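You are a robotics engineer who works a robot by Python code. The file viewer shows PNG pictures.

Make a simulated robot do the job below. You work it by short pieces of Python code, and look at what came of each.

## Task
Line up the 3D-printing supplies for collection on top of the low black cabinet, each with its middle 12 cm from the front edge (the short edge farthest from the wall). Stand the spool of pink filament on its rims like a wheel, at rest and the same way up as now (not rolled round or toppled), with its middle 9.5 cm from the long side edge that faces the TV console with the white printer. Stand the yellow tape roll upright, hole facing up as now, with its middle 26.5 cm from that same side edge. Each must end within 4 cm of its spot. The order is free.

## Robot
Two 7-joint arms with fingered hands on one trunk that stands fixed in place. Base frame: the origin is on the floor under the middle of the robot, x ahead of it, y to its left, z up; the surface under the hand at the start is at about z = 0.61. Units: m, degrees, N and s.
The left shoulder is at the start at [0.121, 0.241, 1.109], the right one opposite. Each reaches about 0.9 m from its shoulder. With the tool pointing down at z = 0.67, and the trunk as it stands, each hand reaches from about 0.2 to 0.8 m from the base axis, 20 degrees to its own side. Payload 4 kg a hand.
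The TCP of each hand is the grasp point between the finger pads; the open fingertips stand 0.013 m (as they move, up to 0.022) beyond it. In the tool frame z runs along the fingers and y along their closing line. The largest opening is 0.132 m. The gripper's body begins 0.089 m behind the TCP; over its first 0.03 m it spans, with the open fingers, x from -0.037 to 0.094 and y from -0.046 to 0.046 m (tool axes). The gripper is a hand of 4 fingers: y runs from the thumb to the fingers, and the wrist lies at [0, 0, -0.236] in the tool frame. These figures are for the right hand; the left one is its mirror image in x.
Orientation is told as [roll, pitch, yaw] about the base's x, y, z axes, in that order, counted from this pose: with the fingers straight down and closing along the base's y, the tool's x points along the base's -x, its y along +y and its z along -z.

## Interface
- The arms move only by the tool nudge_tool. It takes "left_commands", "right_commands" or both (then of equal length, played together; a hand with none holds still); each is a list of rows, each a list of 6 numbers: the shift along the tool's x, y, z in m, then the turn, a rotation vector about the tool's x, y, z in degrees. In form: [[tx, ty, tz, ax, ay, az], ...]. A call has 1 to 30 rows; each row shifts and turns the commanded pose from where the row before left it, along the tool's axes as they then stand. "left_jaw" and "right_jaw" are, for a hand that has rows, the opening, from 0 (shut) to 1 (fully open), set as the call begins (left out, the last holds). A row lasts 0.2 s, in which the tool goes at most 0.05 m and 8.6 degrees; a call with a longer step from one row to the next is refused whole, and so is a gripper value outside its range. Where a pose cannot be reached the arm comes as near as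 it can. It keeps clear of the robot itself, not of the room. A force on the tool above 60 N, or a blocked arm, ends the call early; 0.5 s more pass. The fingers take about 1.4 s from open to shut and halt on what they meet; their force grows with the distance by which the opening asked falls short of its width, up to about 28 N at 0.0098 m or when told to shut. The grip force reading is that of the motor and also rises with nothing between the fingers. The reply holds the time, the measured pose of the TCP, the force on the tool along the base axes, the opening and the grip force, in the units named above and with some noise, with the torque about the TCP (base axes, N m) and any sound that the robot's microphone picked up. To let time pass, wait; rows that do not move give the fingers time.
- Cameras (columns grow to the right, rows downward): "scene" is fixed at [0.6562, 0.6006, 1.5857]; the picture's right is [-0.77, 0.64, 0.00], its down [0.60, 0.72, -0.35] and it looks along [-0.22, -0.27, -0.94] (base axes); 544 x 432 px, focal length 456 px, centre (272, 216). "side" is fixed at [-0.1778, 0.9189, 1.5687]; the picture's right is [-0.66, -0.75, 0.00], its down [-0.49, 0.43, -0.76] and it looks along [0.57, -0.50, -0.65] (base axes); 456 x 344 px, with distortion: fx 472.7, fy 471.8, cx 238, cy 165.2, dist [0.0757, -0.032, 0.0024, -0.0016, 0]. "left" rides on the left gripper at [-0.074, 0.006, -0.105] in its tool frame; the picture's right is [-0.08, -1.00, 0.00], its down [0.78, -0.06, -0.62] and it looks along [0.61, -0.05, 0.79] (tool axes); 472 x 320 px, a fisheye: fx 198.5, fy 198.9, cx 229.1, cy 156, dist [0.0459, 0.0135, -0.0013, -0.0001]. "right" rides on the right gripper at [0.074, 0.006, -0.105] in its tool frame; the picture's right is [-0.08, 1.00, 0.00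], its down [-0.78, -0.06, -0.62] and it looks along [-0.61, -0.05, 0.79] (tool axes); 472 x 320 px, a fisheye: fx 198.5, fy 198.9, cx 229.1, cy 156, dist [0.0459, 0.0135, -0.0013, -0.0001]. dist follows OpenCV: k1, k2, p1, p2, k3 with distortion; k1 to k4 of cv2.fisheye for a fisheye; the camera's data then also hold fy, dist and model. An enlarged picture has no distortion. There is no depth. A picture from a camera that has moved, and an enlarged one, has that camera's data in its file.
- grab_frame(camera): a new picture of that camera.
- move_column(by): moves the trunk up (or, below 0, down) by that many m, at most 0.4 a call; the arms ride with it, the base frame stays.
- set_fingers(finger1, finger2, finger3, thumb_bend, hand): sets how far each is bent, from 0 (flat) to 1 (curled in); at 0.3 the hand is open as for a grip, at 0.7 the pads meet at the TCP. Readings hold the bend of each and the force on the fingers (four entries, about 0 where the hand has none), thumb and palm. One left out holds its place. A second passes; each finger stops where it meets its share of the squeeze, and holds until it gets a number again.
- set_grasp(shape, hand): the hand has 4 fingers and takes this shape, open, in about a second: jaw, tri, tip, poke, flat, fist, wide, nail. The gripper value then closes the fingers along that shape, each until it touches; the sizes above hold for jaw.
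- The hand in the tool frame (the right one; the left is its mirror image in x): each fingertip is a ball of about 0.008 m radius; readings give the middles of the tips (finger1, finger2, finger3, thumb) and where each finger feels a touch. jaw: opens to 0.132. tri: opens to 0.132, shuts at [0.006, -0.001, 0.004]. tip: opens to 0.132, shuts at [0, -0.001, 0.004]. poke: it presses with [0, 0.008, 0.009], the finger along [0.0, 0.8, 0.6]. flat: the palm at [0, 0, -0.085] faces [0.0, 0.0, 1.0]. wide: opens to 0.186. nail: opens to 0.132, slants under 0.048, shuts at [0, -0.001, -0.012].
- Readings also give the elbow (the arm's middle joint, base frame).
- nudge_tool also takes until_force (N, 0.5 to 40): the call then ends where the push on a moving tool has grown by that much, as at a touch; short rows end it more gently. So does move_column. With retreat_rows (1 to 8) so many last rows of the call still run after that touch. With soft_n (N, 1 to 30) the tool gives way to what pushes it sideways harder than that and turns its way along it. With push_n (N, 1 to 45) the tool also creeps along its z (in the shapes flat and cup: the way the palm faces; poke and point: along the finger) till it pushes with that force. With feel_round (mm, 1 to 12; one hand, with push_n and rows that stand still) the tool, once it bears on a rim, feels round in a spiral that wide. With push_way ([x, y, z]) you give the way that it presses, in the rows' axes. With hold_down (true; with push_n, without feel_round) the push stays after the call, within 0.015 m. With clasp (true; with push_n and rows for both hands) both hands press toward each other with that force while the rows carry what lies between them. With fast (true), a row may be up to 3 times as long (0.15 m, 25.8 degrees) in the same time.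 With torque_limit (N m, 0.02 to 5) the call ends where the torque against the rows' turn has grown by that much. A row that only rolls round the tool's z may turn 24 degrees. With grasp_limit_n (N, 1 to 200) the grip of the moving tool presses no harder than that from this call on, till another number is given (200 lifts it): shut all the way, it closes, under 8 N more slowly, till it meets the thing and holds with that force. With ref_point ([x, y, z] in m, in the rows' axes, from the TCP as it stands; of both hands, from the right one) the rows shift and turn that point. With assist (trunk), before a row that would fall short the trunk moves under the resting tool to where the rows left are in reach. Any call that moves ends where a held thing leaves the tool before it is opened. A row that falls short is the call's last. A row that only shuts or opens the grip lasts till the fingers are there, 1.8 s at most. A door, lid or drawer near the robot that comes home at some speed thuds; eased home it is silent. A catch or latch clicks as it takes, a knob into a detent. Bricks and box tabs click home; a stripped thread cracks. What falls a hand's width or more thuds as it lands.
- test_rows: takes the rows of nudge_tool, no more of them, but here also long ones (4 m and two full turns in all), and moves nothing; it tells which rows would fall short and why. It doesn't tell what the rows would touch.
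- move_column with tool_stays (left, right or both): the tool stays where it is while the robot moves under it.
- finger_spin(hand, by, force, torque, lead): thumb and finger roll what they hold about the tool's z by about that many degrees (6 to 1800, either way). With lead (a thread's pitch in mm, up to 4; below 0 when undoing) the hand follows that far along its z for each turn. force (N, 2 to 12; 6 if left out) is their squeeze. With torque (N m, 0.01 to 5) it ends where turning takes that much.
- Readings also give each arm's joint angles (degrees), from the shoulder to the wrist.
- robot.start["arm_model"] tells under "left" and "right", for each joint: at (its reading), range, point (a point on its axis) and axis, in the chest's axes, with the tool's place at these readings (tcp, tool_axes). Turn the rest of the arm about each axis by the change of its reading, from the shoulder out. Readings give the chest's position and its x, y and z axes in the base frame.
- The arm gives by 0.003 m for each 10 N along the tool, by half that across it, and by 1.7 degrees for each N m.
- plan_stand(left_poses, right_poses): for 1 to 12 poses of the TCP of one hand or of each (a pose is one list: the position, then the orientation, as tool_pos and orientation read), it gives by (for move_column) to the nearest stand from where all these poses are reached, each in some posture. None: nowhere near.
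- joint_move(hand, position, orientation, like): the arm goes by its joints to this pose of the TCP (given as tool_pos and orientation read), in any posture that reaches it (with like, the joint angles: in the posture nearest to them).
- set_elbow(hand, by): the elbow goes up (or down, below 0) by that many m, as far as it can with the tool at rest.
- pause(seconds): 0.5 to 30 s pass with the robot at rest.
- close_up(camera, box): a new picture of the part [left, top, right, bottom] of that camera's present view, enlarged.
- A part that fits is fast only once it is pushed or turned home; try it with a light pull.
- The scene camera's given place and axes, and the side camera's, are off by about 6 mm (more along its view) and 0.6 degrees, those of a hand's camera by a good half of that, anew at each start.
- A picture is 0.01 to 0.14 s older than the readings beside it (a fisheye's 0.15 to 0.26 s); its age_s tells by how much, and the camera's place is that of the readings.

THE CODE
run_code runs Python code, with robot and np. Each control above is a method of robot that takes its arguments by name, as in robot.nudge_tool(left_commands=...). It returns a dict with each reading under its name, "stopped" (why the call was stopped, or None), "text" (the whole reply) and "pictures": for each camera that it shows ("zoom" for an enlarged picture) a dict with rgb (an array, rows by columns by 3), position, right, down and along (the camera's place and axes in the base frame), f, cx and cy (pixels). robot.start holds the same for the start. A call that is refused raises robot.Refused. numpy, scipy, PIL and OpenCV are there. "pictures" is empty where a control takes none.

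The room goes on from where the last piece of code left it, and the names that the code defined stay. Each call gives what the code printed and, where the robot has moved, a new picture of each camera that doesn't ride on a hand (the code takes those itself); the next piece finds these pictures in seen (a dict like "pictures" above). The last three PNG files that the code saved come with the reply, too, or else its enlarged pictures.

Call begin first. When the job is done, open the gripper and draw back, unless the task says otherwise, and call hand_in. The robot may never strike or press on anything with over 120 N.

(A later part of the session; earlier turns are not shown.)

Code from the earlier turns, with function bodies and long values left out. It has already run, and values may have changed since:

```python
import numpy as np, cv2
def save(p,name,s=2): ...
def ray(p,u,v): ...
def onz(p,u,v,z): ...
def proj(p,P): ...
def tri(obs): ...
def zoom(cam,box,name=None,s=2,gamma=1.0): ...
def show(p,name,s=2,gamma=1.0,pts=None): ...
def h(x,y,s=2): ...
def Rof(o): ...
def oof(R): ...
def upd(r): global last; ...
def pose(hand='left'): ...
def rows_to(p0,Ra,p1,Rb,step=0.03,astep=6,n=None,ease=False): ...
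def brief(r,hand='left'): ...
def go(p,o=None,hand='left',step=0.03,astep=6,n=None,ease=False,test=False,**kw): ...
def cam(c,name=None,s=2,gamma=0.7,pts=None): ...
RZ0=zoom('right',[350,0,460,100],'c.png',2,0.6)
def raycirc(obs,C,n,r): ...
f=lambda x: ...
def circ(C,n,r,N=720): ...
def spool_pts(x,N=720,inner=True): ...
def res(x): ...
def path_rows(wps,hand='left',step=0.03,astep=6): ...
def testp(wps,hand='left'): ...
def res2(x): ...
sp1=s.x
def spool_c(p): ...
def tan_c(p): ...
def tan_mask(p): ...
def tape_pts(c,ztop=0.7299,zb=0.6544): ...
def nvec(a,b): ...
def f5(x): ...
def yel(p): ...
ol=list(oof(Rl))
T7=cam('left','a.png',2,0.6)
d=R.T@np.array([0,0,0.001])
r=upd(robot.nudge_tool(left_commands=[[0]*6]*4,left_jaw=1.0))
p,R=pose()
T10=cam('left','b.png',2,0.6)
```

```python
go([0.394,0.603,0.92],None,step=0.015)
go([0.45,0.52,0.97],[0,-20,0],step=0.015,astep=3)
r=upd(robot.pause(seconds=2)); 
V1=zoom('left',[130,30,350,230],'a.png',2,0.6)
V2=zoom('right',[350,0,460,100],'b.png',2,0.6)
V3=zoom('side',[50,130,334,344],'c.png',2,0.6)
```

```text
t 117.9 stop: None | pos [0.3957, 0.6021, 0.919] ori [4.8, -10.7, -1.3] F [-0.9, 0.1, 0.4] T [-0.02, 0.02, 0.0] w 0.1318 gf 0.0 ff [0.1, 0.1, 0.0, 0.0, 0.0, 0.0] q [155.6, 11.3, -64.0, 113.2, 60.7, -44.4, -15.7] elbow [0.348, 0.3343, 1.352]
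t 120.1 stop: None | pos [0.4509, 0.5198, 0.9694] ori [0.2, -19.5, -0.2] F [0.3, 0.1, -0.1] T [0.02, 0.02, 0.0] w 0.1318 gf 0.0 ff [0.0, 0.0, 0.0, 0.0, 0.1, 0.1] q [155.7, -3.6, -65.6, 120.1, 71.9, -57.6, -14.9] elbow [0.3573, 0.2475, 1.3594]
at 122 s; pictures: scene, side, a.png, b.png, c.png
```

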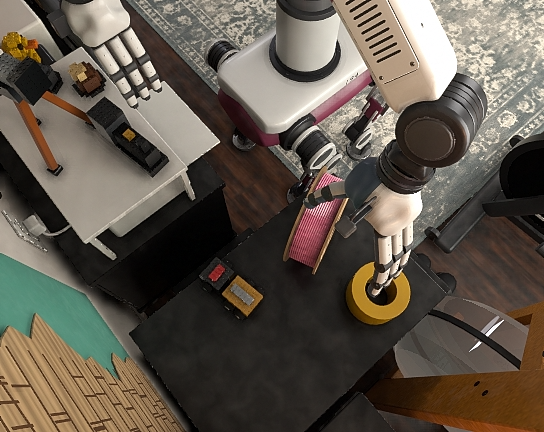

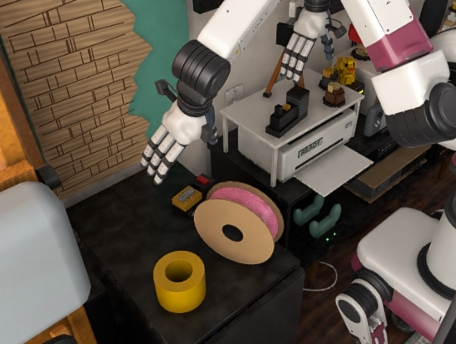

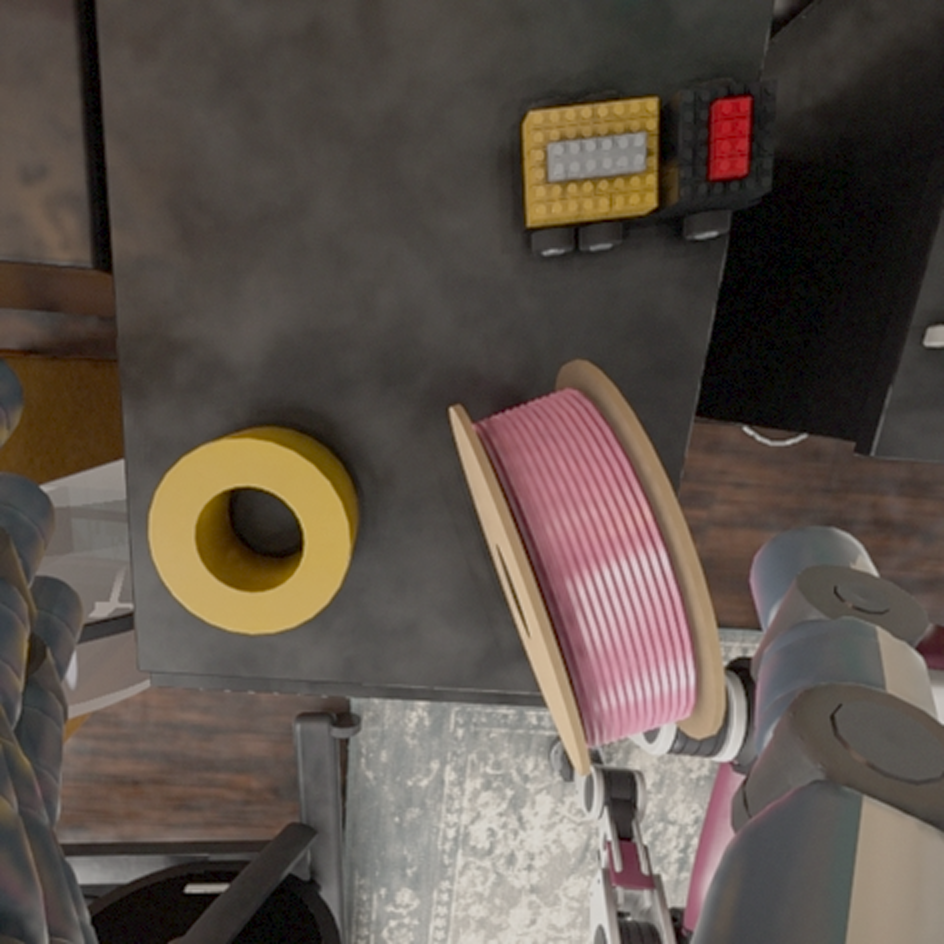

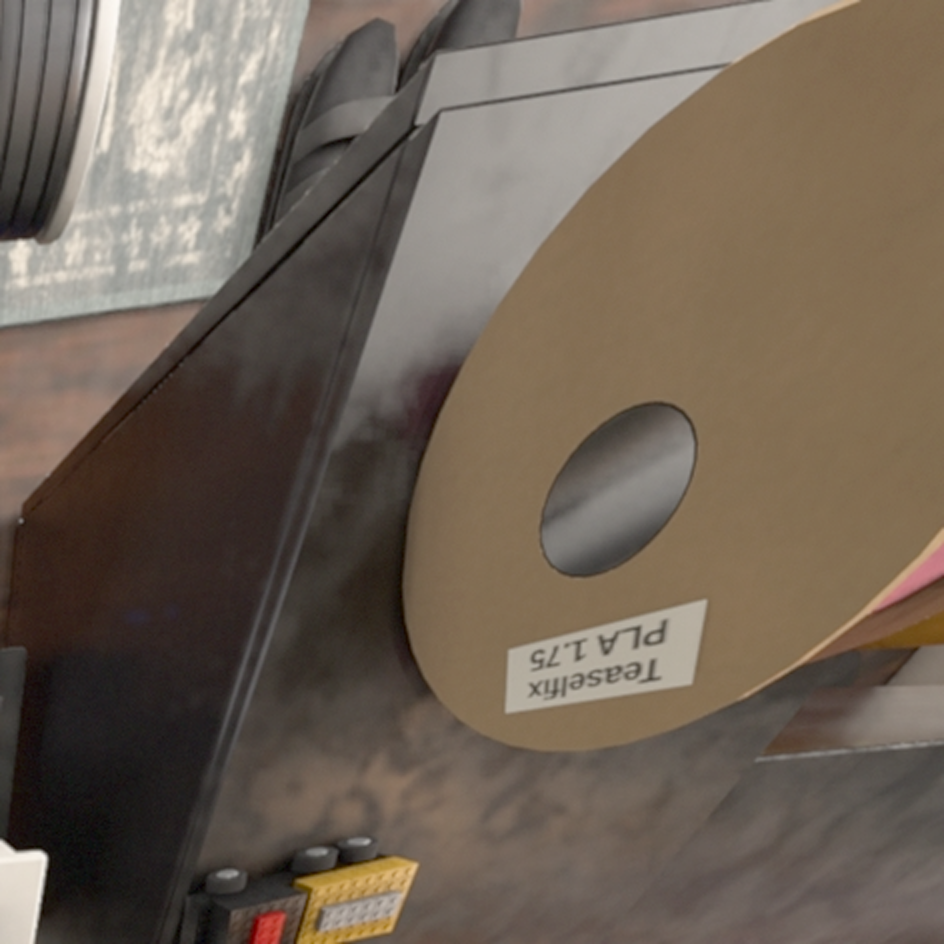

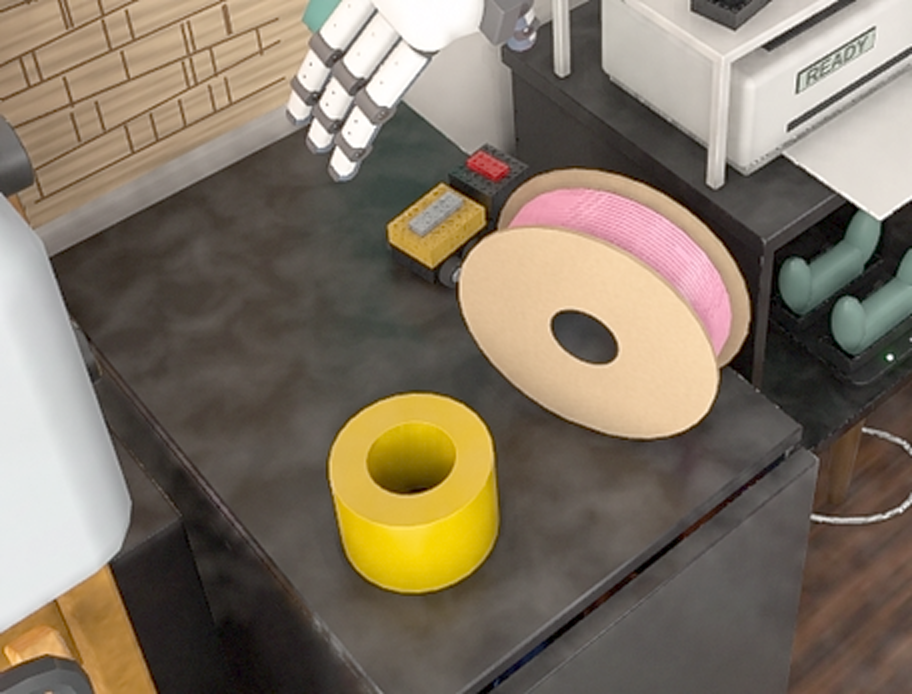

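```python
zt=0.652
fe=[onz(V1,*h(139,670),zt),onz(V1,*h(540,692),zt)]; se=[onz(V1,*h(772,20),zt),onz(V1,*h(690,445),zt)]
print('front',fe,'side',se)
xf=np.mean([q[0] for q in fe]); ys=np.mean([q[1] for q in se])
tc=onz(V1,*h(248,538),0.729); print('tape',tc,'from front',tc[0]-xf,'from side',tc[1]-ys)
n=np.array([-np.sin(np.radians(24)),np.cos(np.radians(24)),0])
hp,e=tri([(V1,*h(513,590)),(T10,*h(774,327)),(T7,*h(853,381))]); sc=hp-n*0.032; print('spool',sc,e,'from front',sc[0]-xf,'from side',sc[1]-ys)
def onplane(p,q,C,n):
    o,d=ray(p,*q); return o+d*((C-o)@n)/(d@n)
a=np.array([n[1],-n[0],0])
for P,C,qs in [(RZ0,np.array(sp1[:3]),[(429,811),(576,812)]),(V2,sc,[(506,712),(694,684)])]:
    u,v=[onplane(P,h(*q),C-n*0.032,n) for q in qs]; print('label edge angle',np.degrees(np.arctan2((v-u)@a,(v-u)[2])))
for i in range(3):
    p=zoom('side',[185,185,295,270]); r=upd(robot.pause(seconds=2)); print(r['time'],*tan_mask(p))
```

```text
front [array([0.2737, 0.6961, 0.652 ]), array([0.2732, 0.4088, 0.652 ])] side [array([0.6808, 0.3344, 0.652 ]), array([0.4546, 0.3341, 0.652 ])]
tape [0.3939 0.6024 0.729 ] from front 0.12048390833467698 from side 0.2681723485083091
spool [0.3954 0.4282 0.754 ] [np.float64(0.0015106765367304594), np.float64(0.0003914641448717114), np.float64(0.0011594760650893525)] from front 0.12195289953029564 from side 0.093951300477362
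label edge angle -8.684899551012759
label edge angle -8.554592955043194
124.1 [204.77 187.59] [   40    54   330   270 58033]
126.1 [204.74 187.63] [   40    54   328   270 58040]
128.1 [204.75 187.64] [   40    54   330   270 58043]
at 128 s; pictures: scene, side, 194_zoom.png, 196_zoom.png, 198_zoom.png
```

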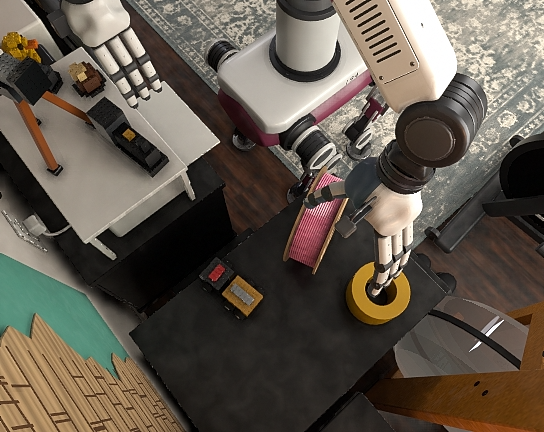

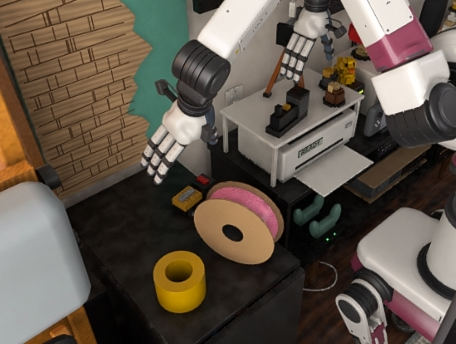

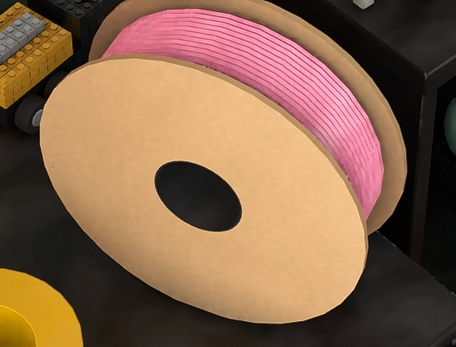

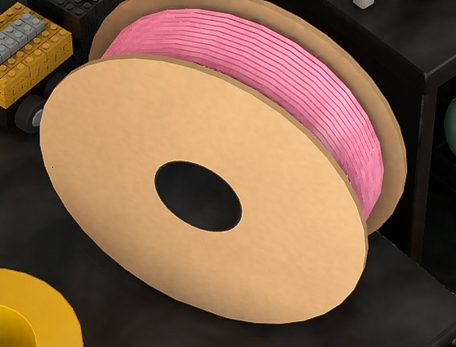

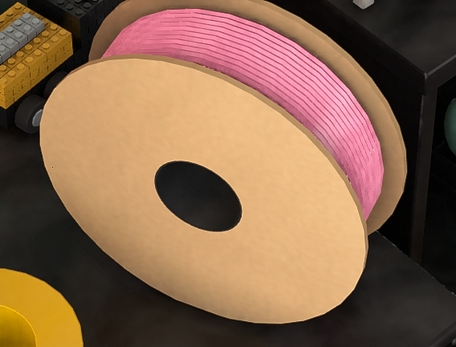

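Request:
hand_in()

```text
Handed in.
```

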